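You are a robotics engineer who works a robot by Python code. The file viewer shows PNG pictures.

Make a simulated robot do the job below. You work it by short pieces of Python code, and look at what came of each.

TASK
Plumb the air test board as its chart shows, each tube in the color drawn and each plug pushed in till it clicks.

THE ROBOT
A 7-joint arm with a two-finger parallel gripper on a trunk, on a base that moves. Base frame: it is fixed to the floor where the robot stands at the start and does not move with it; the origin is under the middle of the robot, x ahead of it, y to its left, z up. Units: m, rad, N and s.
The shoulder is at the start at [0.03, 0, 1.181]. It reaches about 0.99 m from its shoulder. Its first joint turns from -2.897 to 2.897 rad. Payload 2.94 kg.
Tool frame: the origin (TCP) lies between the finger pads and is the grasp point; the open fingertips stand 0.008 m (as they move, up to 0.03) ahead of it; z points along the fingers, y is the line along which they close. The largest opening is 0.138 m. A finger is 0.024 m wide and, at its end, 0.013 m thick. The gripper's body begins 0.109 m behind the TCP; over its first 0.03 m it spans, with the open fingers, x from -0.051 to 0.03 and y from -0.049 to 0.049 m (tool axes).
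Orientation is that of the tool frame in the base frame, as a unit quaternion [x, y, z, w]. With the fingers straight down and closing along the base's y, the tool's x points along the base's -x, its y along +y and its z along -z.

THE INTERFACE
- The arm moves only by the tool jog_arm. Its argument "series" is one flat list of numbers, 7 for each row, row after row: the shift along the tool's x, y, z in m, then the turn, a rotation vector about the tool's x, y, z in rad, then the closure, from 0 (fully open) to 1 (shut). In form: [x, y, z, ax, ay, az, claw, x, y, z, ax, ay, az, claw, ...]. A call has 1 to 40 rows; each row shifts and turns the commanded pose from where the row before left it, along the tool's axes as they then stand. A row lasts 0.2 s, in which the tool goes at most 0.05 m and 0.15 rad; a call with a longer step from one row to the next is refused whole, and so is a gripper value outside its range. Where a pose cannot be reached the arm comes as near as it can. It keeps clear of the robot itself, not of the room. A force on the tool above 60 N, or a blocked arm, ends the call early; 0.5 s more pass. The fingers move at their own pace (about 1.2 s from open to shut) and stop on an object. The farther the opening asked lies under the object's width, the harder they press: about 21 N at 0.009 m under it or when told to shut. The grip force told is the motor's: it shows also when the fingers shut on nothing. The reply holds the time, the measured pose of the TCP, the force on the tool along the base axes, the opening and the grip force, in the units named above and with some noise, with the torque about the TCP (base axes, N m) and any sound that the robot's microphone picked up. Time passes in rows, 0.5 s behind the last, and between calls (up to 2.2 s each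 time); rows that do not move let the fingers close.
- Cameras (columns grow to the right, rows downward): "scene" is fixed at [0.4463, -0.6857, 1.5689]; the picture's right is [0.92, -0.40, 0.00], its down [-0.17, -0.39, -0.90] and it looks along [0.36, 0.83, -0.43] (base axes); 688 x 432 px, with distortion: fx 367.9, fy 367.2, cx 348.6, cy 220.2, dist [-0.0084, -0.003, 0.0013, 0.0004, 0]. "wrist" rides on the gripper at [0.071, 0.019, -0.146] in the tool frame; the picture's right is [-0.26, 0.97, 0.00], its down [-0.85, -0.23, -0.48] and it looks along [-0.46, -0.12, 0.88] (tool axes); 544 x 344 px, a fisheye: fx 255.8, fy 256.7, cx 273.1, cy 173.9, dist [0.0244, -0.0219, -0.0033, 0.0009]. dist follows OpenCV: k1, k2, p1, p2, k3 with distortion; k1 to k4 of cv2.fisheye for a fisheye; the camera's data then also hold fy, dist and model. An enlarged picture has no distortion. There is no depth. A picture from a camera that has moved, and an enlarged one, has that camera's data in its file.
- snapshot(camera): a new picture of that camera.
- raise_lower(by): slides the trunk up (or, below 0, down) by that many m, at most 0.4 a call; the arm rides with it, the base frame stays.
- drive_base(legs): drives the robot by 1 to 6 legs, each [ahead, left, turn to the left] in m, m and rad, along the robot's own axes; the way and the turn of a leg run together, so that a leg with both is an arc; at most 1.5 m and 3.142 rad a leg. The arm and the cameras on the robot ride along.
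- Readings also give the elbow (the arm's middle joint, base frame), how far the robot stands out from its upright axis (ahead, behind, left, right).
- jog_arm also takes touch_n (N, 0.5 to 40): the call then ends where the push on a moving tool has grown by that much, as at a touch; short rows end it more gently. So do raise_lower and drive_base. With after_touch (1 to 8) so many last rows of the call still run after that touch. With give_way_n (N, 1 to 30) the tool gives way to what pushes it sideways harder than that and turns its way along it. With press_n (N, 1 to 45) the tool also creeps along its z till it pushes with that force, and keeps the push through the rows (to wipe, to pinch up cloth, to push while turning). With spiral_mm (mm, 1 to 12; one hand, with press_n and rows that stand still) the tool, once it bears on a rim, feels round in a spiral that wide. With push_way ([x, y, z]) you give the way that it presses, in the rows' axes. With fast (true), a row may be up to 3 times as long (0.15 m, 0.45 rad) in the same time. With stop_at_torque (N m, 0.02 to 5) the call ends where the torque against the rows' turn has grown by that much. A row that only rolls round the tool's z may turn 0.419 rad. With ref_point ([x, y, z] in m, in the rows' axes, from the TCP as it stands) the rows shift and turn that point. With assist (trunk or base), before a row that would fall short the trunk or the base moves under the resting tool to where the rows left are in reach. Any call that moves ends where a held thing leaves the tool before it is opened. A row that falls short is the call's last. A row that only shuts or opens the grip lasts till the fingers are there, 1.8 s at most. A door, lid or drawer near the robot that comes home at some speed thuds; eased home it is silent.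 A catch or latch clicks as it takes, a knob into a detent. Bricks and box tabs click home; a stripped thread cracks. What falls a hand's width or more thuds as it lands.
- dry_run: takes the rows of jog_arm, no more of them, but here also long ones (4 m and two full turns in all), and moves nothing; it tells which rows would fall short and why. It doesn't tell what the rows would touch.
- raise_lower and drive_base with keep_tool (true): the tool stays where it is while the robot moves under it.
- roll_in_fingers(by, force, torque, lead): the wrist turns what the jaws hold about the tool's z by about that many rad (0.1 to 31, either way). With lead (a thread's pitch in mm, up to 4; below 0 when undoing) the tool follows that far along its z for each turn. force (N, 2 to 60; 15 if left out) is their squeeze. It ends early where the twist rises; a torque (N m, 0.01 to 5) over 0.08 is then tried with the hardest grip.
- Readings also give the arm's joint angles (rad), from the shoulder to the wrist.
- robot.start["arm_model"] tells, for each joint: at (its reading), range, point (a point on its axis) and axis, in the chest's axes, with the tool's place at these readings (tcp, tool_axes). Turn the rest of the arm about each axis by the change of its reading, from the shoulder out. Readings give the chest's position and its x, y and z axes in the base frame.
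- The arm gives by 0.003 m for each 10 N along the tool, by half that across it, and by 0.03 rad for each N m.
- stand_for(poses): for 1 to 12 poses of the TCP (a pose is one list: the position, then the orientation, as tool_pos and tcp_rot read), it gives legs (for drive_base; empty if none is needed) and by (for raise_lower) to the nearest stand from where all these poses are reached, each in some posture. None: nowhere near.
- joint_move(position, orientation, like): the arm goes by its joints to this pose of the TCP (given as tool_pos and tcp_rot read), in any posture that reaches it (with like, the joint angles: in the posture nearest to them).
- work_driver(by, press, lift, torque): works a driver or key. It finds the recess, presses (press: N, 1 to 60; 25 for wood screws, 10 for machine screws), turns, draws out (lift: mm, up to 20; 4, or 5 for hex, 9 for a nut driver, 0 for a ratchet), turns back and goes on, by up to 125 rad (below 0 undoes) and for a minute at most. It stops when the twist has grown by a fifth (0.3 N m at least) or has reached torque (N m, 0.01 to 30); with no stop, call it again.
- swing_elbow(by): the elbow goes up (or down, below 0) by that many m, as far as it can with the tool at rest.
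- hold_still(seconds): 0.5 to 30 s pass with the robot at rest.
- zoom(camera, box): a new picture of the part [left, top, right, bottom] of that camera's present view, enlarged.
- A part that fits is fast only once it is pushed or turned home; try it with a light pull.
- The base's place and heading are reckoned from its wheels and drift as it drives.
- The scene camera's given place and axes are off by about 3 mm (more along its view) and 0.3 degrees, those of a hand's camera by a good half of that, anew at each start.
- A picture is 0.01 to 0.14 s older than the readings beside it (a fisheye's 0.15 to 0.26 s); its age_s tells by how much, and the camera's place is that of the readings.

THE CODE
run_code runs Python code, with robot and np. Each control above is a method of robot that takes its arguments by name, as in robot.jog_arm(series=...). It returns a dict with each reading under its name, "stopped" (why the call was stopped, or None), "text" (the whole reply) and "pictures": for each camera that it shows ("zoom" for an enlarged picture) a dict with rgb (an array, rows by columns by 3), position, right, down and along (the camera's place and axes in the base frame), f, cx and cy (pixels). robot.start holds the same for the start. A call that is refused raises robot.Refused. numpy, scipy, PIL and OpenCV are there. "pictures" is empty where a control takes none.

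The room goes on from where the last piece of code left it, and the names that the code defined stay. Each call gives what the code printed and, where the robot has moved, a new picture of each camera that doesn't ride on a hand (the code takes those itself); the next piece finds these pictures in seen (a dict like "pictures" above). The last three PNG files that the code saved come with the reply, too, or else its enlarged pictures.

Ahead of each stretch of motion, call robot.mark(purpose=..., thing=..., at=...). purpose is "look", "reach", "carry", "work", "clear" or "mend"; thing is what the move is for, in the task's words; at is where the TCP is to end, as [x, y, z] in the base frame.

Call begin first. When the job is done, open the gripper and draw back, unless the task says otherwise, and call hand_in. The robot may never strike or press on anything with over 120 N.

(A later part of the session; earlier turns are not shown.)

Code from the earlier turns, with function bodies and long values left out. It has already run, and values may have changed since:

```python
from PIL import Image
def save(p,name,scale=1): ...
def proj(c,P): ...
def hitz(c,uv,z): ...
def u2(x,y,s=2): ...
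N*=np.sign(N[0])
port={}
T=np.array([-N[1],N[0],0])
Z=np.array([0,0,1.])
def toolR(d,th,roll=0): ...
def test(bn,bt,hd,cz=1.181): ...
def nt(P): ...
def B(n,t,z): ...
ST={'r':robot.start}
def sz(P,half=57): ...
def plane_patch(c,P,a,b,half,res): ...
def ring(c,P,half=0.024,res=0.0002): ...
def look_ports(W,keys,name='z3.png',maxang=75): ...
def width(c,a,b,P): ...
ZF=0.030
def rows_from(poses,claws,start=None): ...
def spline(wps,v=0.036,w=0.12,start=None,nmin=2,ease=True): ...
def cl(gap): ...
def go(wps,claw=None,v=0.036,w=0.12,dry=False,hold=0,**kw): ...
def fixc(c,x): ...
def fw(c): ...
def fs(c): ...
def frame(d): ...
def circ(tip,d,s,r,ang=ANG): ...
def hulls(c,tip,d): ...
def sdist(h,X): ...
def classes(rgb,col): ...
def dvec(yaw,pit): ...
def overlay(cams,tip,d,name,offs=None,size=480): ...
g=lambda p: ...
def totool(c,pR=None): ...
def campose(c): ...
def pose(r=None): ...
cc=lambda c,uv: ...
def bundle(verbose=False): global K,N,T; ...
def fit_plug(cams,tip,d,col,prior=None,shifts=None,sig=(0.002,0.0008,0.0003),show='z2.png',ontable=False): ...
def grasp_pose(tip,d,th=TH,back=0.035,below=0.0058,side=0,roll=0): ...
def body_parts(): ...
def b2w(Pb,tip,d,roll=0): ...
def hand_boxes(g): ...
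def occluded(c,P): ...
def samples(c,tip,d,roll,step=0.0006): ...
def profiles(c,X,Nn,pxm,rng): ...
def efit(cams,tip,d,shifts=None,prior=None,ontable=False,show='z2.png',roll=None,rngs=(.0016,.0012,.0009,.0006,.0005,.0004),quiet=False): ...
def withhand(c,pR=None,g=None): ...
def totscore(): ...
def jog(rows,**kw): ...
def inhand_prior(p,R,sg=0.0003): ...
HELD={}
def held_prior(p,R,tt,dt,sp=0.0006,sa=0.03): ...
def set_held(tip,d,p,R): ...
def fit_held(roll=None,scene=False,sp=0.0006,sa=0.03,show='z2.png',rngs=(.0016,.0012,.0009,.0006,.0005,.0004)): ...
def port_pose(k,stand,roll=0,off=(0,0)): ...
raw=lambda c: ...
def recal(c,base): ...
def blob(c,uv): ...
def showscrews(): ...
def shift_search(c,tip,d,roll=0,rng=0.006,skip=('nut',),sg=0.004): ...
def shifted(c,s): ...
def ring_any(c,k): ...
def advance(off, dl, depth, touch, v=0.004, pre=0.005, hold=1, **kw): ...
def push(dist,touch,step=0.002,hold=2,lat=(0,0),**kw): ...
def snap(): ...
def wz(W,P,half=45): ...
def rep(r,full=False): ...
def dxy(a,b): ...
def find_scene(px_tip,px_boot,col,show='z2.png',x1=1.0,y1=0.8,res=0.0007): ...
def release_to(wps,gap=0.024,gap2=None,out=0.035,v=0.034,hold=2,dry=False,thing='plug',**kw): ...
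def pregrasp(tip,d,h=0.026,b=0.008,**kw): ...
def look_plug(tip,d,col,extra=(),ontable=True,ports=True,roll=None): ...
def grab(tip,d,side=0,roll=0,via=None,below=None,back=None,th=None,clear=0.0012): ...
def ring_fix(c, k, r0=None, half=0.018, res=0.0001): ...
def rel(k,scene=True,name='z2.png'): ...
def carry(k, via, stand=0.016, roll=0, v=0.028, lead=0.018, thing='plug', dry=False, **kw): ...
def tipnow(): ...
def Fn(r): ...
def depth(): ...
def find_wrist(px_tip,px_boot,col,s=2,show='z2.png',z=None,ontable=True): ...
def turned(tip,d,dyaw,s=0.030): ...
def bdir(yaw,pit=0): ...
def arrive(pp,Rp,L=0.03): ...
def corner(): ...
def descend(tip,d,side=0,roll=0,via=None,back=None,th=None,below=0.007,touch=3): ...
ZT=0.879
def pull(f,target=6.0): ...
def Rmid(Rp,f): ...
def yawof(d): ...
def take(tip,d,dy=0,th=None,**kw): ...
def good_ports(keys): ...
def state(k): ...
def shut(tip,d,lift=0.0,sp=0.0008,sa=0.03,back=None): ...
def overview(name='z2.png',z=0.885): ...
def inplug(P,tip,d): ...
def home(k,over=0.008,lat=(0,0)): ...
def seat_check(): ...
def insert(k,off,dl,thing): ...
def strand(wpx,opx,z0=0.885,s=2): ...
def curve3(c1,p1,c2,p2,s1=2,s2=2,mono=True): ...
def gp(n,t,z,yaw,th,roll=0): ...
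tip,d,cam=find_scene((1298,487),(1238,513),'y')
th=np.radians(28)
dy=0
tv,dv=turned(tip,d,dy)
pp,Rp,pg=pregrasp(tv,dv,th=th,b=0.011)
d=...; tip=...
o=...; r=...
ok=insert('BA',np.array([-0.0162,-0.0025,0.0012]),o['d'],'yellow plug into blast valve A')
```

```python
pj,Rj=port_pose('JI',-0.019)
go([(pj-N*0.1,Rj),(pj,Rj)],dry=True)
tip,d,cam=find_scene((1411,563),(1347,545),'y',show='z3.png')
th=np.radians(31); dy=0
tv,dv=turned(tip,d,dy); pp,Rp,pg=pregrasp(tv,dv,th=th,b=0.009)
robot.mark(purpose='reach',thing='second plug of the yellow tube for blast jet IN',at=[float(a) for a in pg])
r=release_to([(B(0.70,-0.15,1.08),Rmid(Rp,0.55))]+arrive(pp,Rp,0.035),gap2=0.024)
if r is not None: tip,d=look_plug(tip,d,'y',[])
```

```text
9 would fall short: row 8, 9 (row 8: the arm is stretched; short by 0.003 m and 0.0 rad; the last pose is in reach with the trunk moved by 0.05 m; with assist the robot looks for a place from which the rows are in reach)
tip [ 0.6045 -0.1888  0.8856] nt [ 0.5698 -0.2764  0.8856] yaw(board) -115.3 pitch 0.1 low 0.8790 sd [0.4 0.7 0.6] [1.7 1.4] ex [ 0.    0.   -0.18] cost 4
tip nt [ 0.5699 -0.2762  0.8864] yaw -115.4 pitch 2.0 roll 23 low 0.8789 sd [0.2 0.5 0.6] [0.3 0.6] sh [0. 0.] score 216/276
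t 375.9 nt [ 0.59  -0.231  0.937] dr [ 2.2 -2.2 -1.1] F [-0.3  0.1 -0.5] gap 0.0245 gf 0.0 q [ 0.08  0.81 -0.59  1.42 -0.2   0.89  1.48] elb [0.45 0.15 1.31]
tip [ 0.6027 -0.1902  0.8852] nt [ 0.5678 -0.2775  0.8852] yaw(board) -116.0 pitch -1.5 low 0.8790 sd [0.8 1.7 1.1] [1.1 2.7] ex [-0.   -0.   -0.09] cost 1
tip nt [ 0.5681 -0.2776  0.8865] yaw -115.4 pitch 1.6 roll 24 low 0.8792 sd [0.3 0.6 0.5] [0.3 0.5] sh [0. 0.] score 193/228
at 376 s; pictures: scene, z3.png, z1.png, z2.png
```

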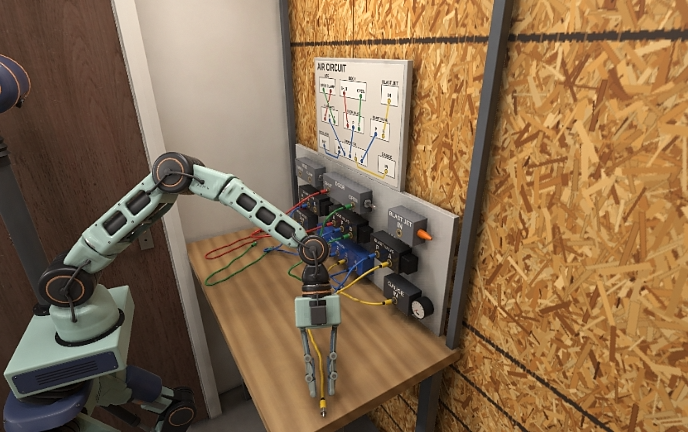

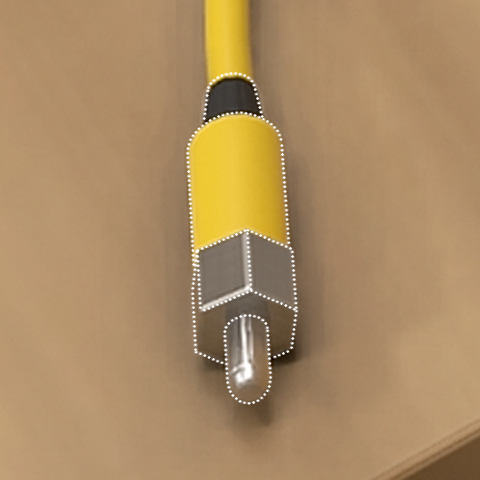

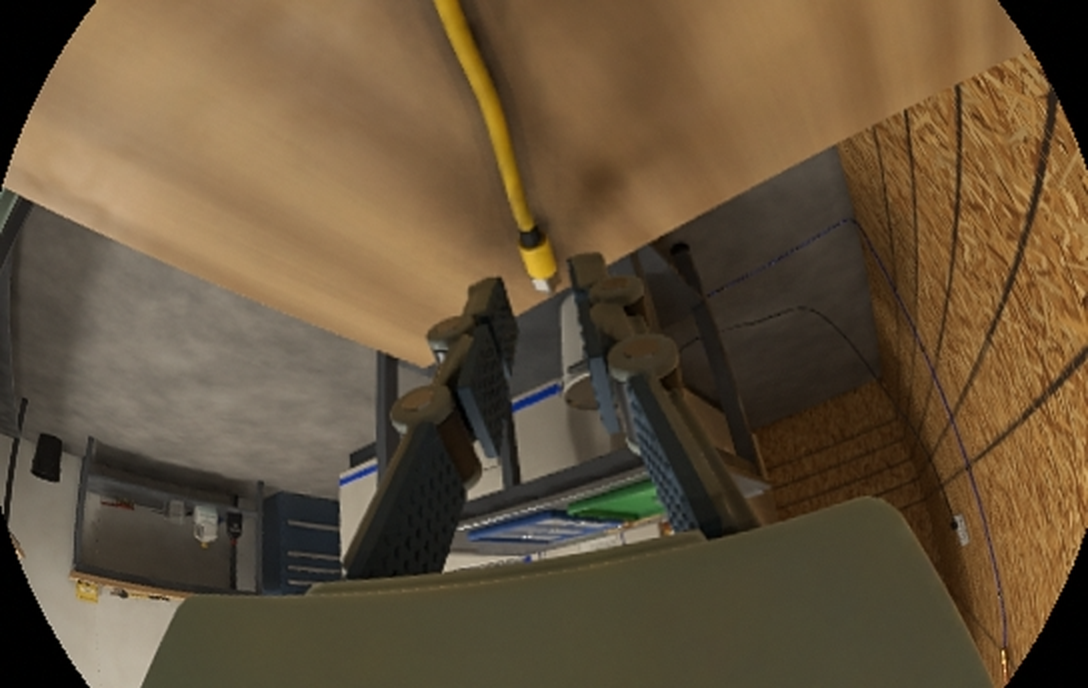

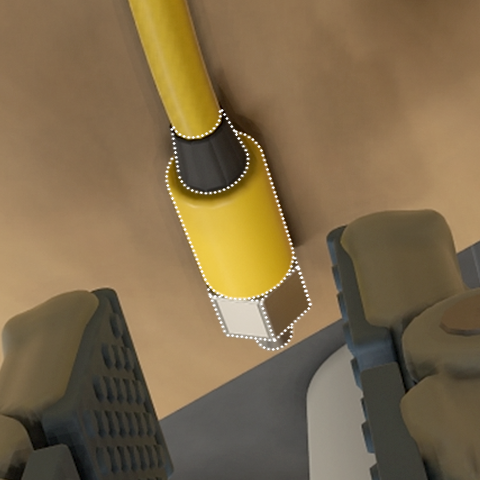

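```python
if take(tip,d,dy,th):
    pi_,Ri=port_pose('JI',0.016)
    robot.mark(purpose='carry',thing='yellow plug to blast jet IN',at=[float(a) for a in pi_])
    r=rep(robot.raise_lower(by=0.08))
    t_=tipnow(); print(nt(t_))
    r=carry('JI',[(B(0.60,-0.24,1.03),0.3),(B(0.72,-0.14,1.13),0.78)],v=0.028,thing='yellow plug to blast jet IN')
    if r is not None and r['finger_gap']>0.01:
        overview('z4.png')
        o=rel('JI')
        Image.open('z4.png').save('z1.png')
```

```text
t 378.4 nt [ 0.5868 -0.2399  0.9108] dr [ 2.7 -1.6 -1.4] F [-0.8  1.   0.6] gap 0.0245 gf 0.1 q [ 0.1   0.85 -0.58  1.42 -0.18  0.85  1.49] elb [0.45 0.14 1.3 ]
   > stopped in row 9: the force on the tool changed by as much as was asked; the commanded pose now lies on the ro
corner z 0.8791 err [ 0.3 -0.7  1.7]
axial err 0.6
t 379.3 nt [ 0.587  -0.2399  0.9107] dr [ 2.7 -1.6 -1.4] F [-0.4  0.5  0.2] gap 0.0124 gf 20.3 q [ 0.1   0.85 -0.58  1.42 -0.18  0.85  1.49] elb [0.45 0.14 1.3 ]
held tip [-22.4  -0.8  43.2] ang 31.2 side 0.1
tip nt [ 0.569  -0.2774  0.8854] yaw -115.8 pitch 1.0 roll 18 low 0.8785 sd [0.4 0.7 0.5] [0.8 0.8] sh [ 0. -0.] score 79/94
held tip [-21.3  -0.1  43.8] ang 31.8 side -0.4
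back 35.5 below 5.8
t 380.9 nt [ 0.5866 -0.2392  0.9906] dr [ 0.8 -0.3 -0.8] F [-0.2  0.   0.6] gap 0.0124 gf 21.7 q [ 0.11  0.84 -0.57  1.42 -0.19  0.85  1.49] elb [0.45 0.14 1.38]
[ 0.5686 -0.2767  0.9653]
t 385.7 nt [ 0.8321 -0.1031  1.1717] dr [-0.4 -0.   0.2] F [-0.3  0.2 -0.2] gap 0.0124 gf 21.0 q [ 0.55  0.71  0.25  1.    0.16  0.97 -0.61] elb [0.38 0.06 1.41]
scene lock [-1.9 -1.2] 0.93
tip nt [ 0.8733 -0.1032  1.1459] yaw -0.8 pitch 0.5 roll 32 low 1.1393 sd [0.6 0.2 0.4] [0.8 0.6] sh [-0.  -0.   0.3 -0.3] score 110/147
held tip [-21.1  -0.4  43.8] ang 31.7 side -0.8
map: tip-port [-17.7  -2.8   2.4]
at 387 s; pictures: scene, z4.png, z2.png, z1.png
```

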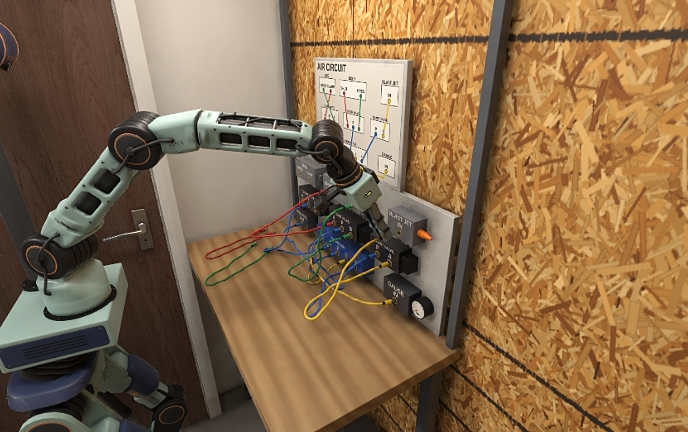

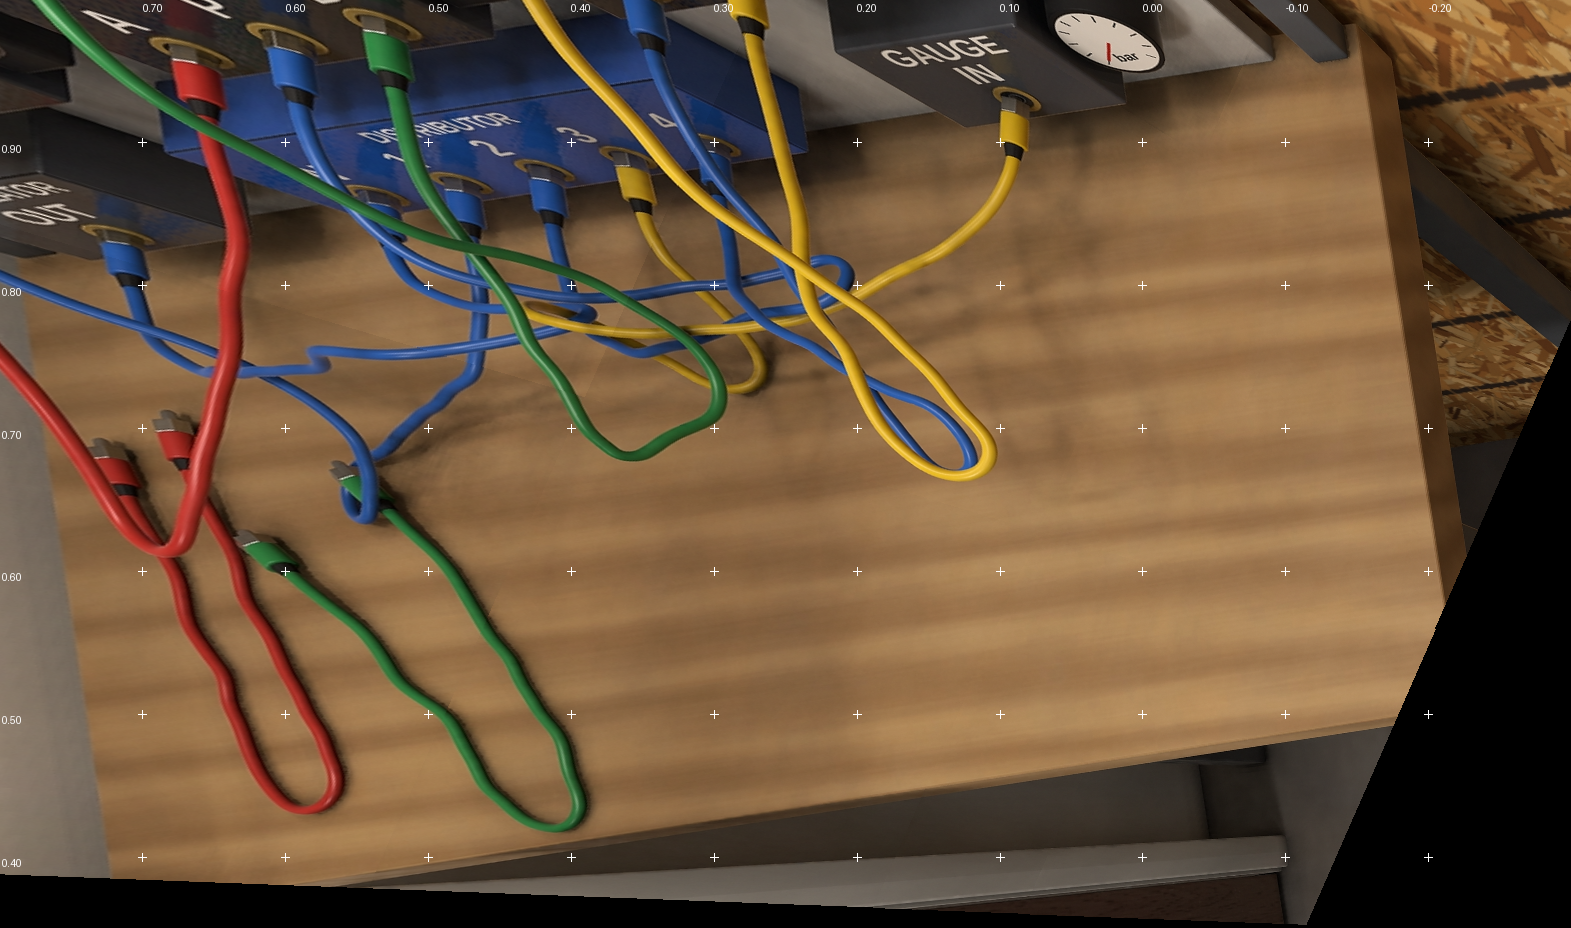

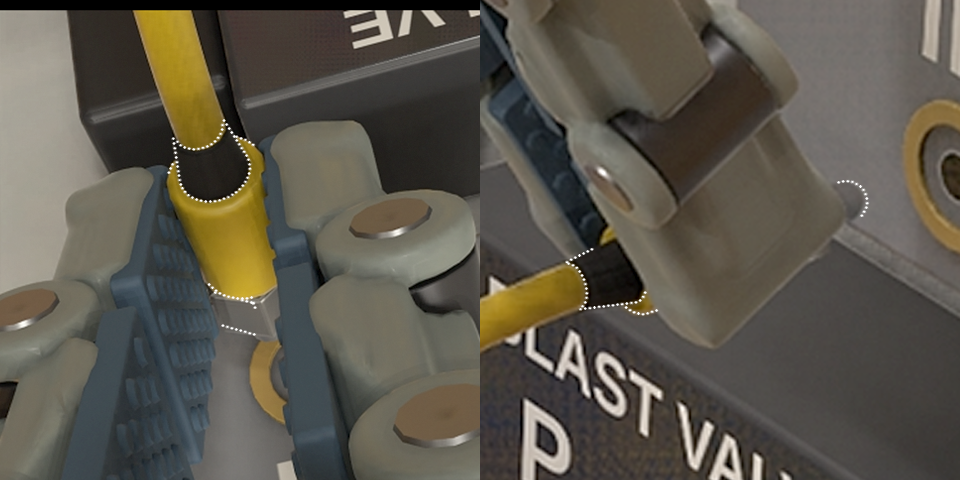

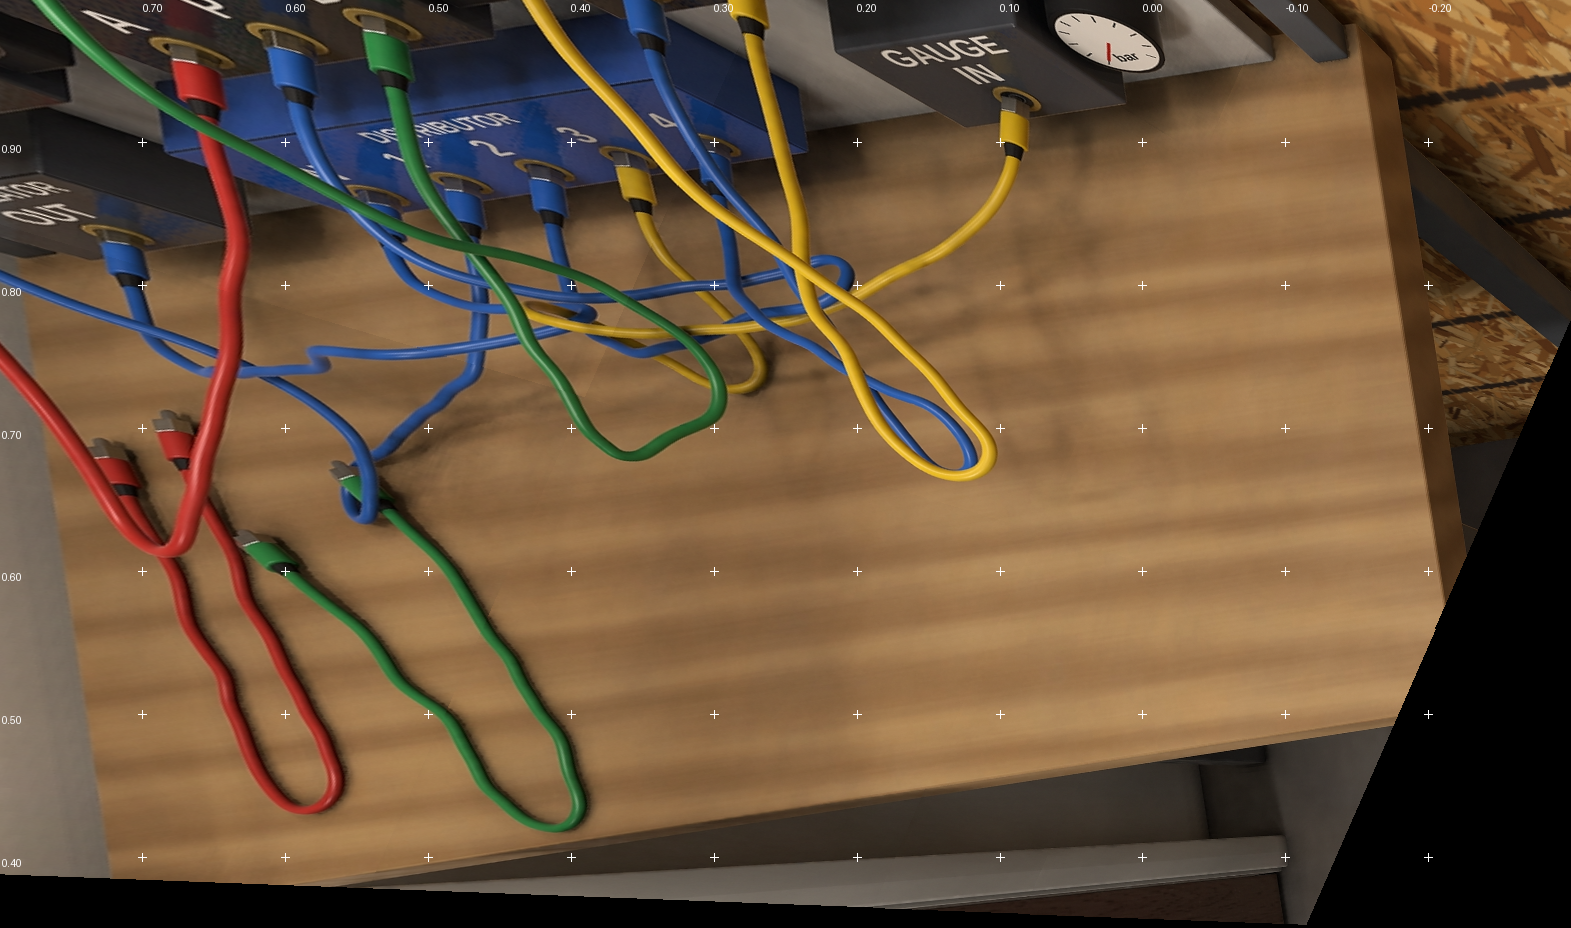

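```python
from PIL import ImageDraw
p,R=pose(); wj=fw(wz(ST['W'],port['JI']-N*0.008,25)); im=Image.fromarray(wj['rgb']).resize((1088,1088),Image.LANCZOS); dr_=ImageDraw.Draw(im)
for rad in (0.00877,0.0118):
    a=np.linspace(0,2*np.pi,72); uv=proj(wj,port['JI']+rad*(np.cos(a)[:,None]*T+np.sin(a)[:,None]*Z))
    for u in (uv+.5)*2-.5: dr_.ellipse([u[0]-2,u[1]-2,u[0]+2,u[1]+2],fill=(255,0,255))
u=(proj(wj,p+R@HELD['t'])[0]+.5)*2-.5; dr_.ellipse([u[0]-3,u[1]-3,u[0]+3,u[1]+3],fill=(0,255,0))
im.save('z2.png')
print((proj(wj,[port['JI'],port['JI']+T*.001,port['JI']+Z*.001,port['JI']+N*.001])*2).round(1))
```

```text
[[564.4 606.7]
 [581.6 602.5]
 [567.5 621.7]
 [567.6 615. ]]
at 387 s; pictures: z2.png
```

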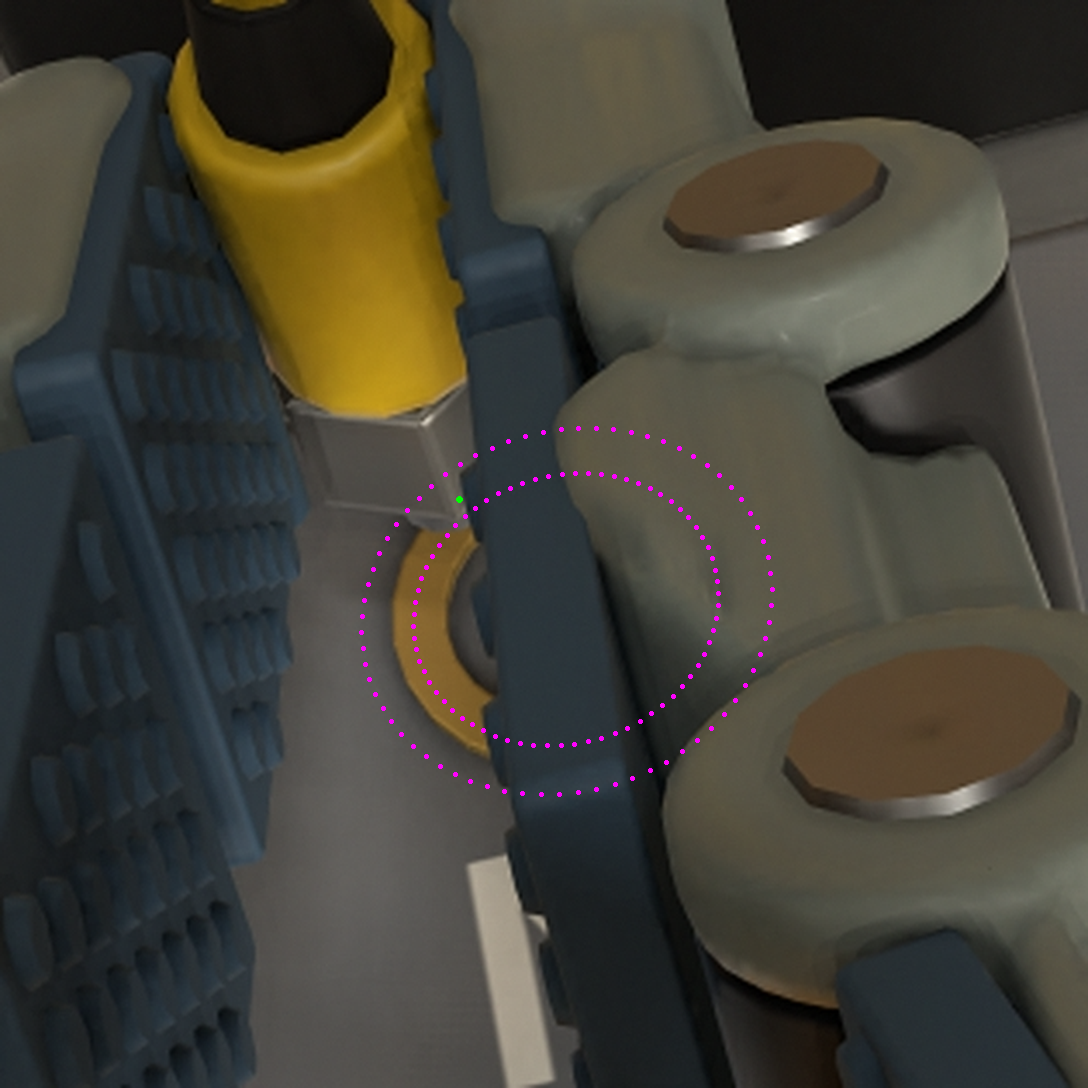

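```python
ok=insert('JI',np.array([-0.0177,-0.003,0.0026]),o['d'],'yellow plug into blast jet IN')
print(ok)
overview('z1.png'); save(sz(B(0.72,0.47,0.95),70),'z2.png',2)
```

```text
t 389.1 nt [ 0.8548 -0.1004  1.1682] dr [ 0.3  0.6 -0.9] F [-1.2 -1.8 -0.6] gap 0.0124 gf 21.2 q [ 0.5   0.79  0.23  0.85  0.13  1.04 -0.58] elb [0.4  0.06 1.39]
   > stopped in row 9: the force on the tool changed by as much as was asked; the commanded pose now lies on the ro
tip-port [ 4.6  0.2 -1.4] moment [-0.0791  0.0119 -0.01  ]
seated: pitch -0.7 yaw 0.3 score 65 tip-P0 [ 4.6  0.2 -1.7]
t 390.4 nt [ 0.862  -0.1012  1.1697] dr [0.3 0.3 0.7] F [-12.7   0.9  -0.4] gap 0.0124 gf 20.9 q [ 0.48  0.85  0.22  0.74  0.11  1.1  -0.56] elb [0.42 0.06 1.37]
   > heard: snap
tip-port [11.6 -0.5 -0.4]
t 391.4 nt [ 0.8614 -0.1007  1.1693] dr [ 0.9 -0.2  0.5] F [ 3.7 -1.7 -1.7] gap 0.0124 gf 21.4 q [ 0.49  0.81  0.23  0.82  0.13  1.05 -0.58] elb [0.41 0.06 1.38]
tip-port [11.4 -0.2 -0.2]
done JI (0.0113627663905556, 3.734216006979112)
True
at 391 s; pictures: scene, z3.png, z1.png, z2.png
```

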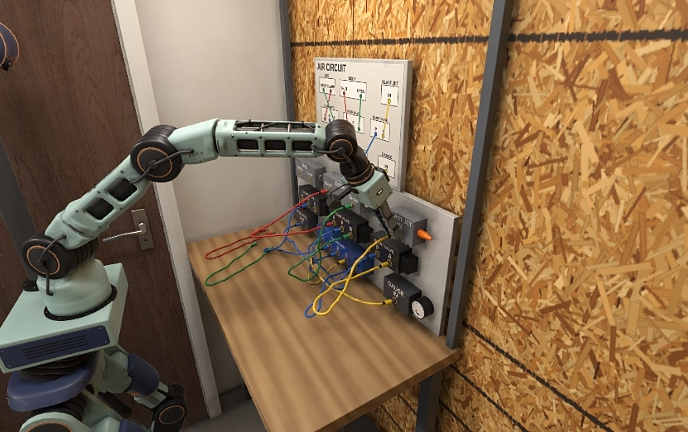

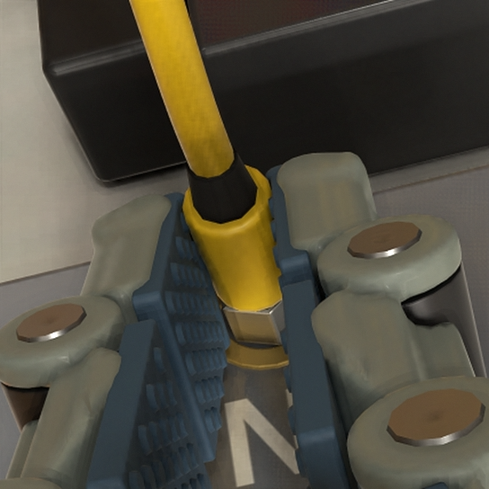

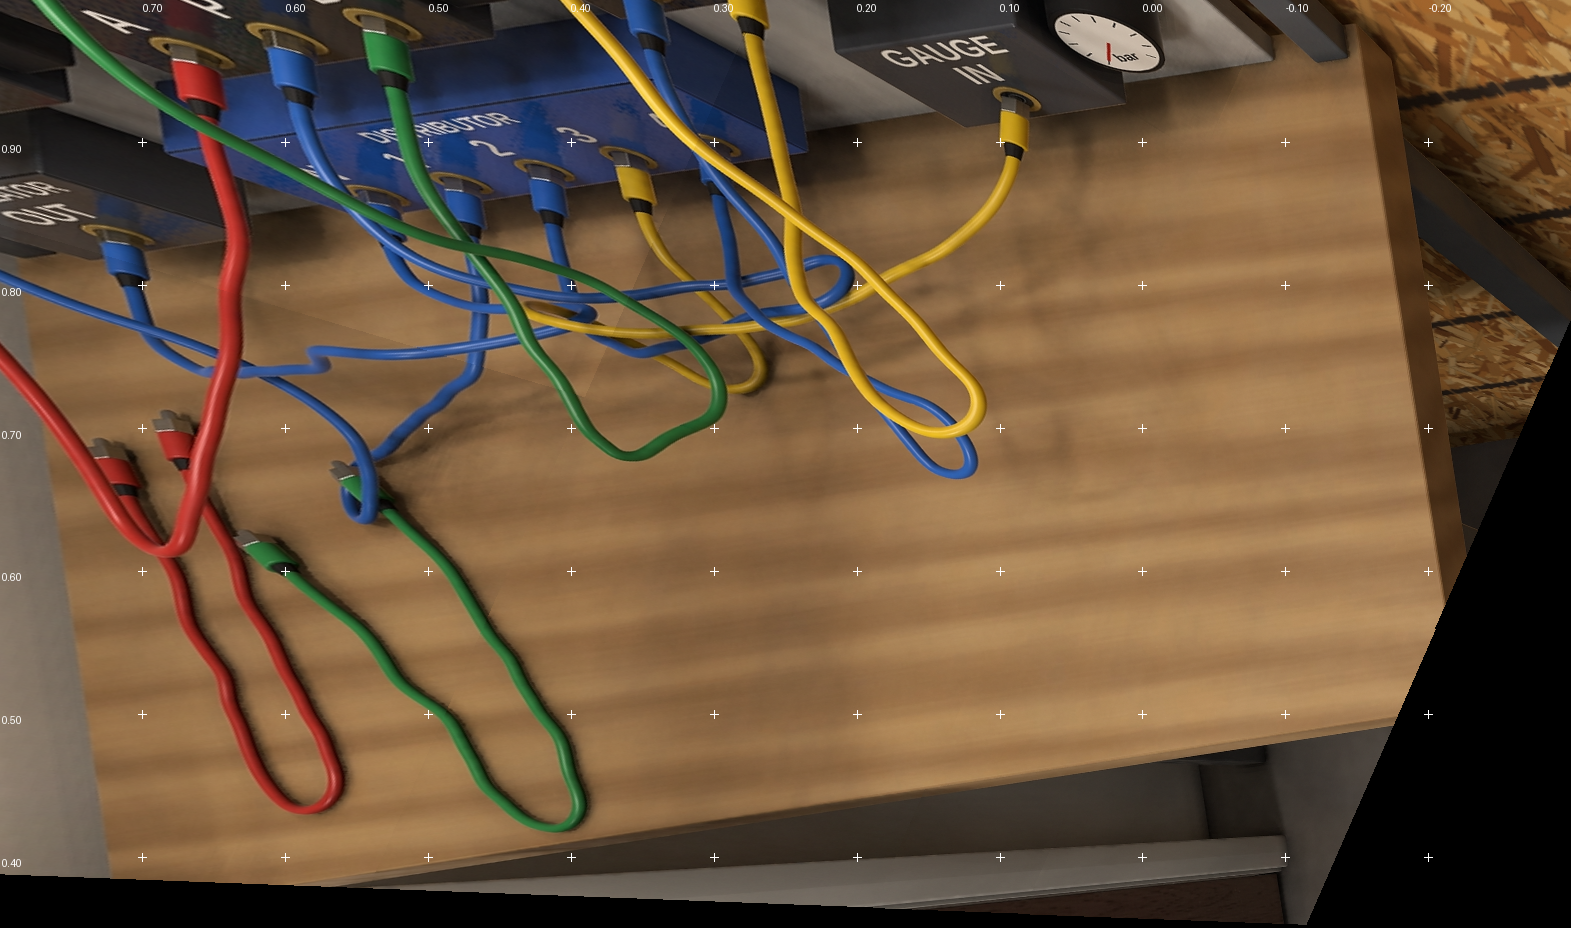

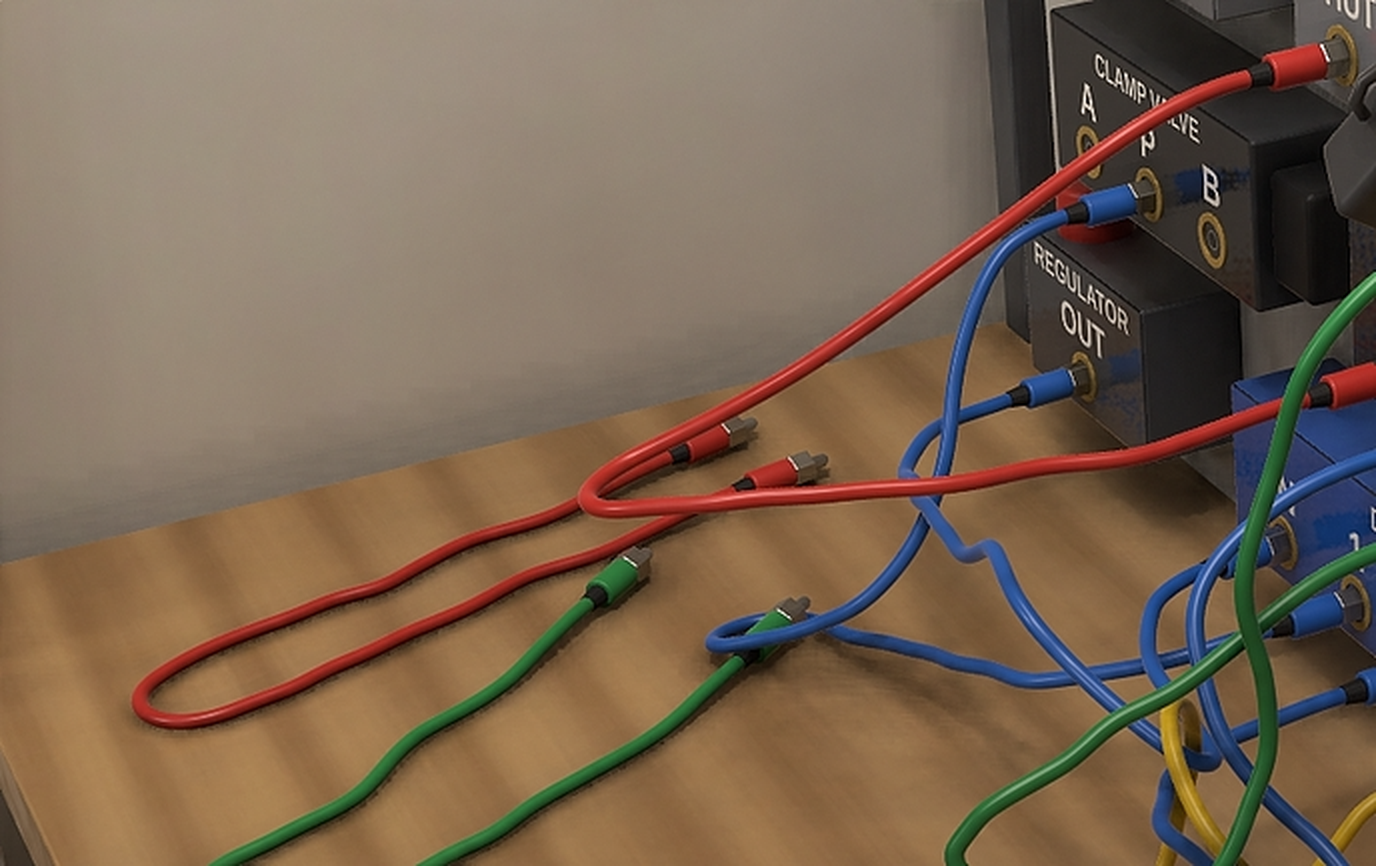

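```python
GL=np.array([0,0,0.027])
Pb=(0.611,0.370,0.882); pg,Rg=gp(*Pb,27,3,0); pp=pg-Rg[:,2]*0.035
robot.mark(purpose='reach',thing='green tube whose plug lies under the blue loop',at=[float(a) for a in pg])
r=release_to([(B(0.72,0.01,1.235),Rmid(Rp if False else Rg,0.3)),(B(0.605,0.27,1.19),Rmid(Rg,0.8)),(pp-Rg[:,2]*0.07,Rg),(pp,Rg)],gap2=0.02,v=0.04)
if r is not None:
    save(ST['W'],'z1.png',2); wz2=wz(ST['W'],B(*Pb),60); save(wz2,'z2.png',2); sz2=sz(B(0.68,0.42,0.9),45); save(sz2,'z3.png',2)
```

```text
t 397.7 nt [0.6077 0.3717 0.9432] dr [-0.3  0.8 -1.7] F [ 0.1 -0.1 -0.2] gap 0.0203 gf 0.0 q [-0.07  0.51  0.49  1.99 -0.36  0.67  0.16] elb [0.38 0.22 1.46]
at 398 s; pictures: scene, z1.png, z2.png, z3.png
```

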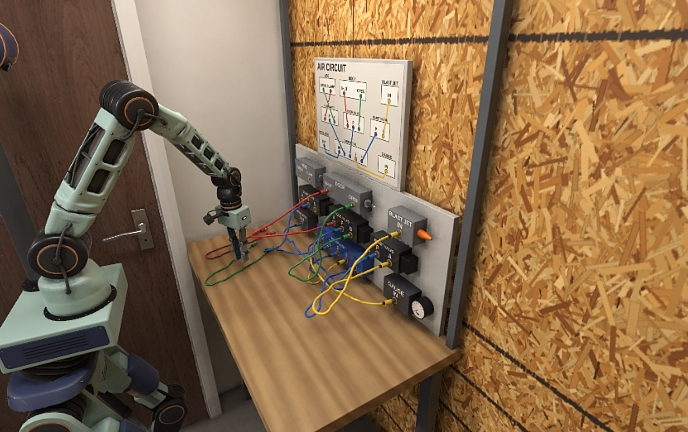

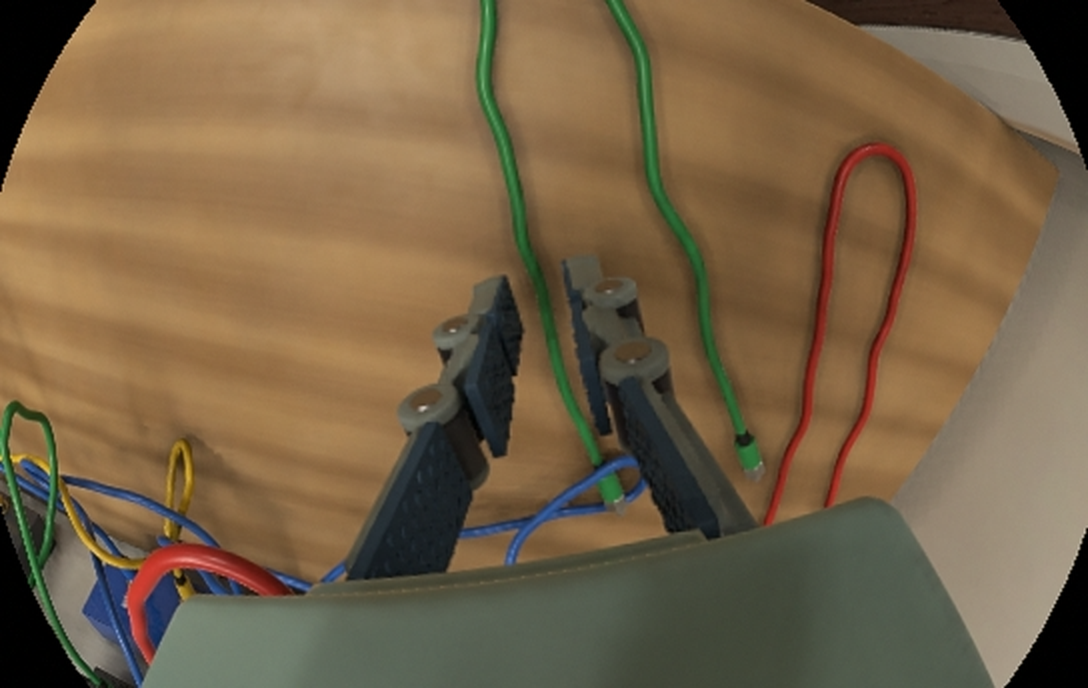

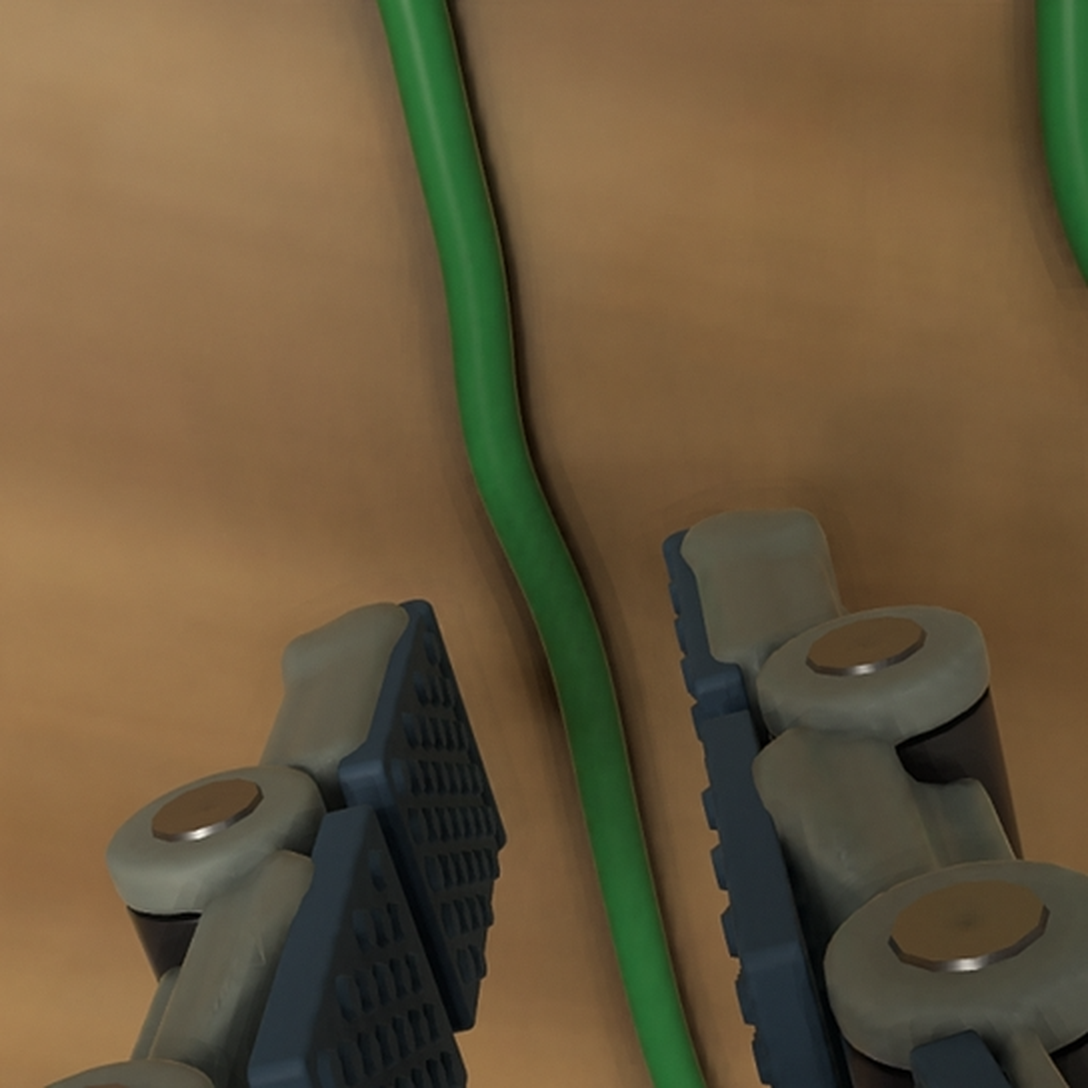

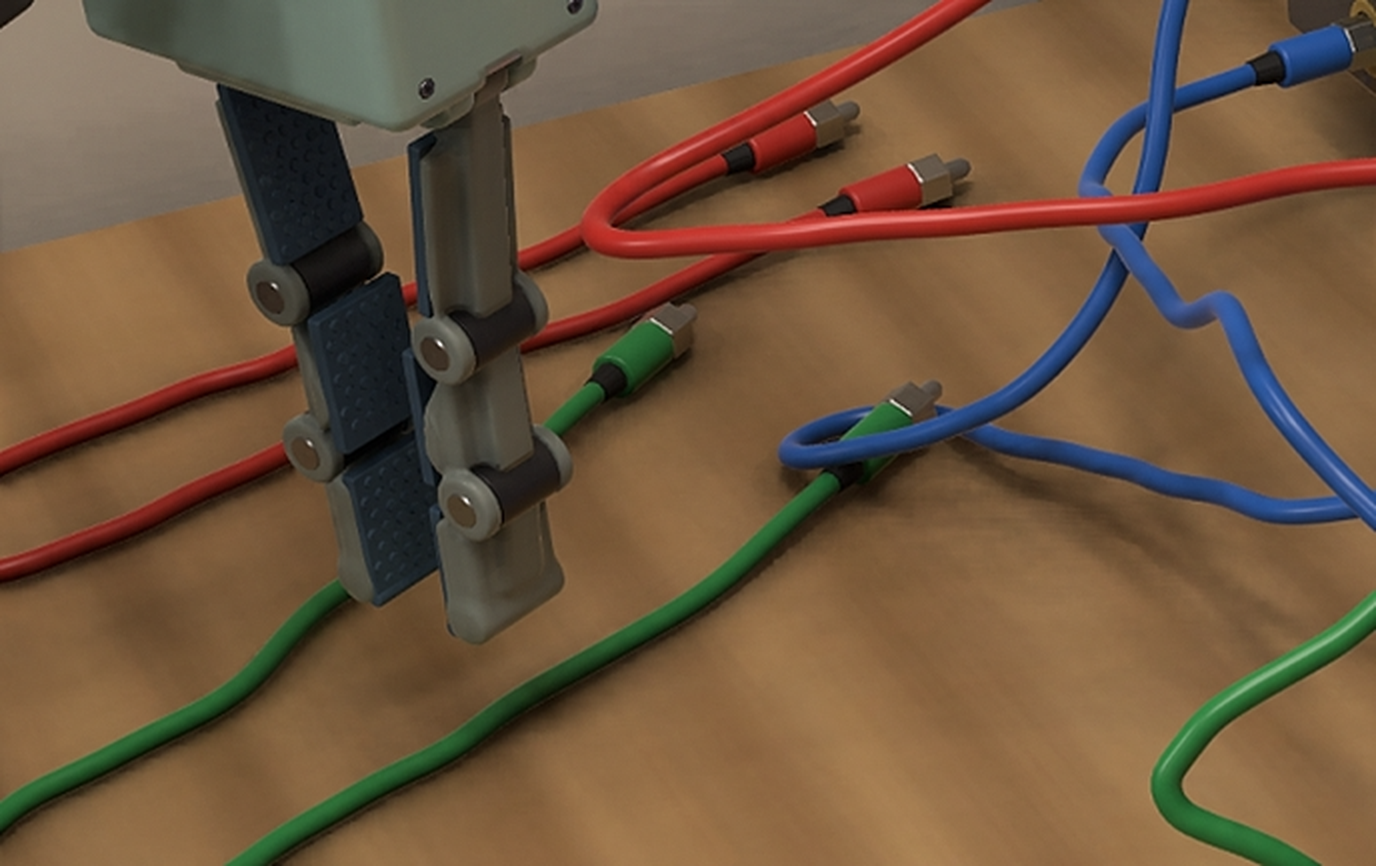

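```python
cw=fw(wz2); p,R=pose()
Q=np.array([hitz(cw,u2(*q),ZT+0.0032) for q in [(480,330),(500,460),(550,580),(590,700),(610,820)]]); Ql=(Q-p)@R; print((Ql*1000).round(1))
y0=np.interp(0,Ql[::-1,0],Ql[::-1,1]); z0=np.interp(0,Ql[::-1,0],Ql[::-1,2])
R2=toolR(bdir(29),0.0); pg=p+R@[0,y0,z0]; pg[2]=ZT+ZF-0.0012
r=go([(pg+Z*0.012,R2),(pg,R2)],v=0.006,touch_n=3); print('corner',corner()[2])
r=jog([[0,0,0,0,0,0,1.0]])
w7=[gp(0.575,0.352,0.905,27,0,0),gp(0.53,0.325,0.96,22,-3,0),gp(0.515,0.275,0.985,-10,-3,0),gp(0.52,0.215,0.965,-55,0,0),gp(0.535,0.195,0.92,-78,0,0),gp(0.538,0.195,0.889,-80,0,0)]
ps=spline(w7,v=0.02); dr=robot.dry_run(series=rows_from(ps,[1.0]*len(ps)))['text']; print(dr)
if 0.004<r['finger_gap']<0.007 and 'every row is in reach' in dr:
    robot.mark(purpose='carry',thing='green tube, drawn out from under the blue loop',at=[float(a) for a in w7[-1][0]])
    r=go(w7,v=0.02,hold=1)
    overview('z3.png'); save(ST['W'],'z1.png',2)
```

```text
[[ 26.4  -3.   59.7]
 [ 13.5  -4.8  60.3]
 [  0.1  -3.5  61.1]
 [-14.   -3.1  61.8]
 [-28.4  -4.7  62.6]]
t 399.8 nt [0.6114 0.3688 0.9115] dr [-0.7 -0.3  0.4] F [-0.3  0.2 -0.3] gap 0.0203 gf 0.1 q [-0.1   0.61  0.45  1.94 -0.41  0.68  0.14] elb [0.41 0.23 1.43]
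corner 0.8814726179895617
t 400.5 nt [0.6113 0.3688 0.9096] dr [-1.   0.  -1.1] F [-0.2  0.1  0. ] gap 0.0054 gf 21.0 q [-0.1   0.61  0.45  1.94 -0.41  0.68  0.14] elb [0.41 0.23 1.44]
every row is in reach
t 405.9 nt [0.5387 0.1962 0.9162] dr [ 1.9 -0.9 -3. ] F [0.2 0.5 0.7] gap 0.0054 gf 21.1 q [ 0.08  0.39  0.17  2.26 -0.14  0.49  1.43] elb [0.34 0.2  1.48]
at 407 s; pictures: scene, z3.png, z1.png
```

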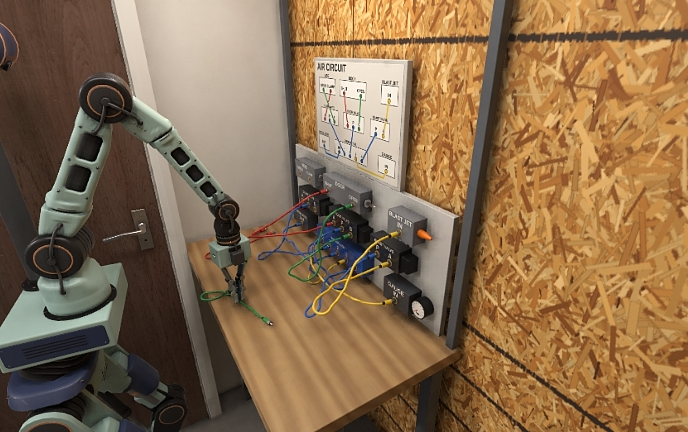

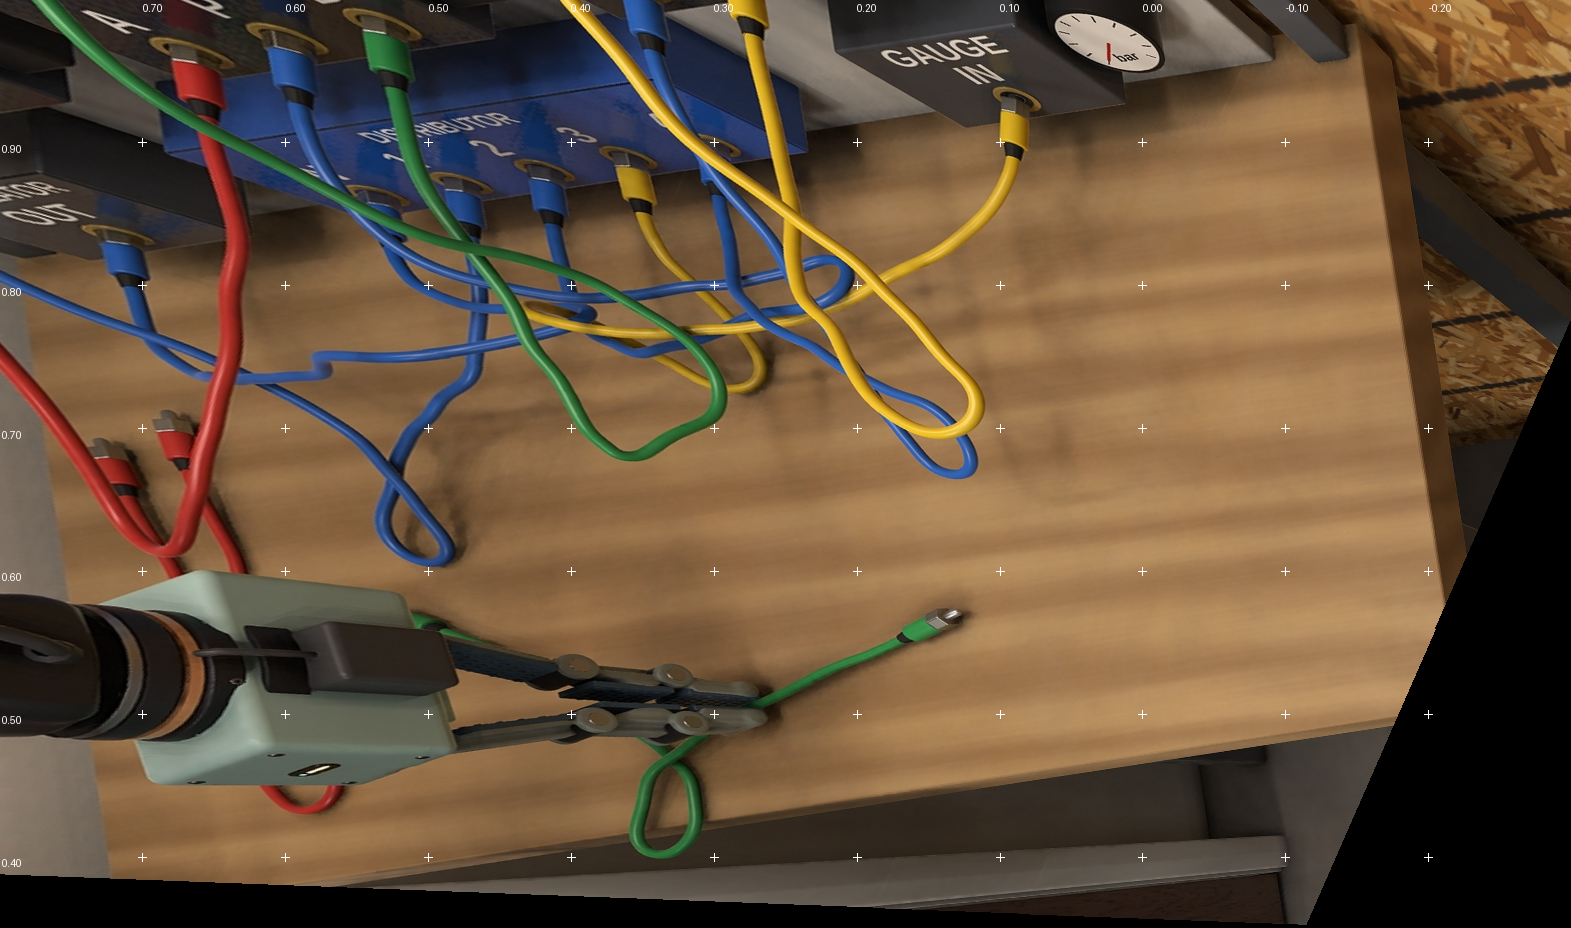

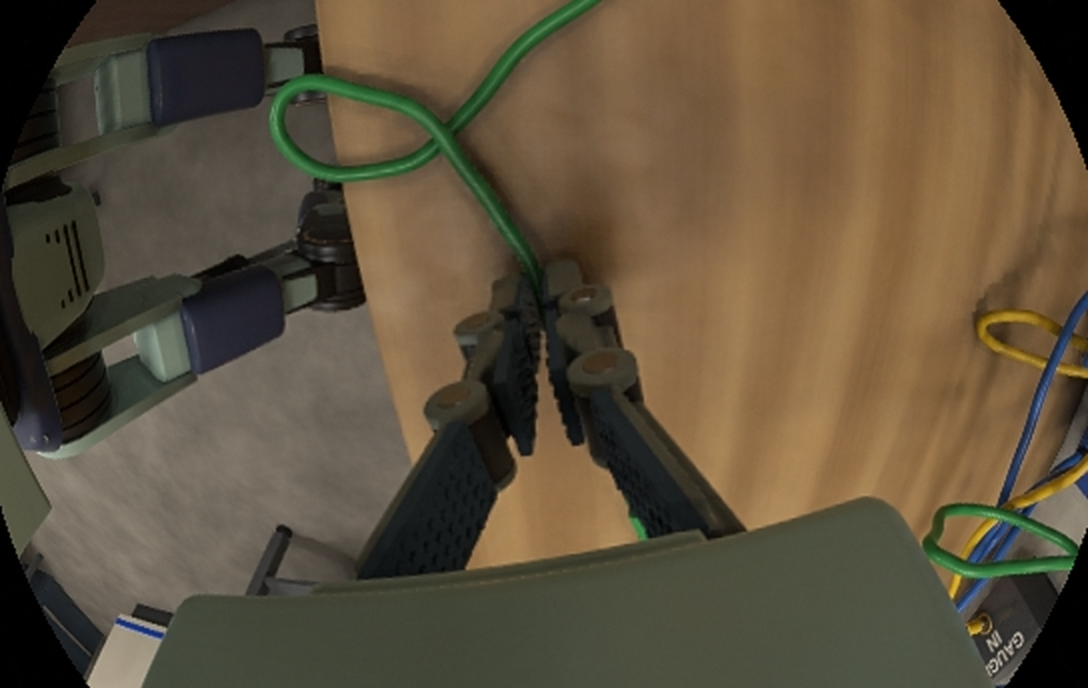

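```python
boot=np.array([1.0-630*0.0007,0.8-443*0.0007,ZT+0.006]); d=bdir(52); tip=boot+d*0.046
th=np.radians(27); dy=0
pp,Rp,pg=pregrasp(tip,d,th=th,b=0.012,h=0.032)
robot.mark(purpose='reach',thing='first plug of the green tube for clamp valve B',at=[float(a) for a in pg])
r=release_to([(B(0.545,0.31,0.985),Rmid(Rp,0.65))]+arrive(pp,Rp,0.02),gap=0.018,gap2=0.024,out=0.035)
if r is not None:
    overview('z3.png'); save(ST['W'],'z1.png',2)
```

```text
t 412.4 nt [0.6239 0.3984 0.9446] dr [-0.8 -1.2  0.6] F [-0.1 -0.1 -0.4] gap 0.0243 gf 0.1 q [ 0.26  0.52  0.7   2.22 -0.09  0.16 -0.66] elb [0.37 0.16 1.46]
at 412 s; pictures: scene, z3.png, z1.png
```

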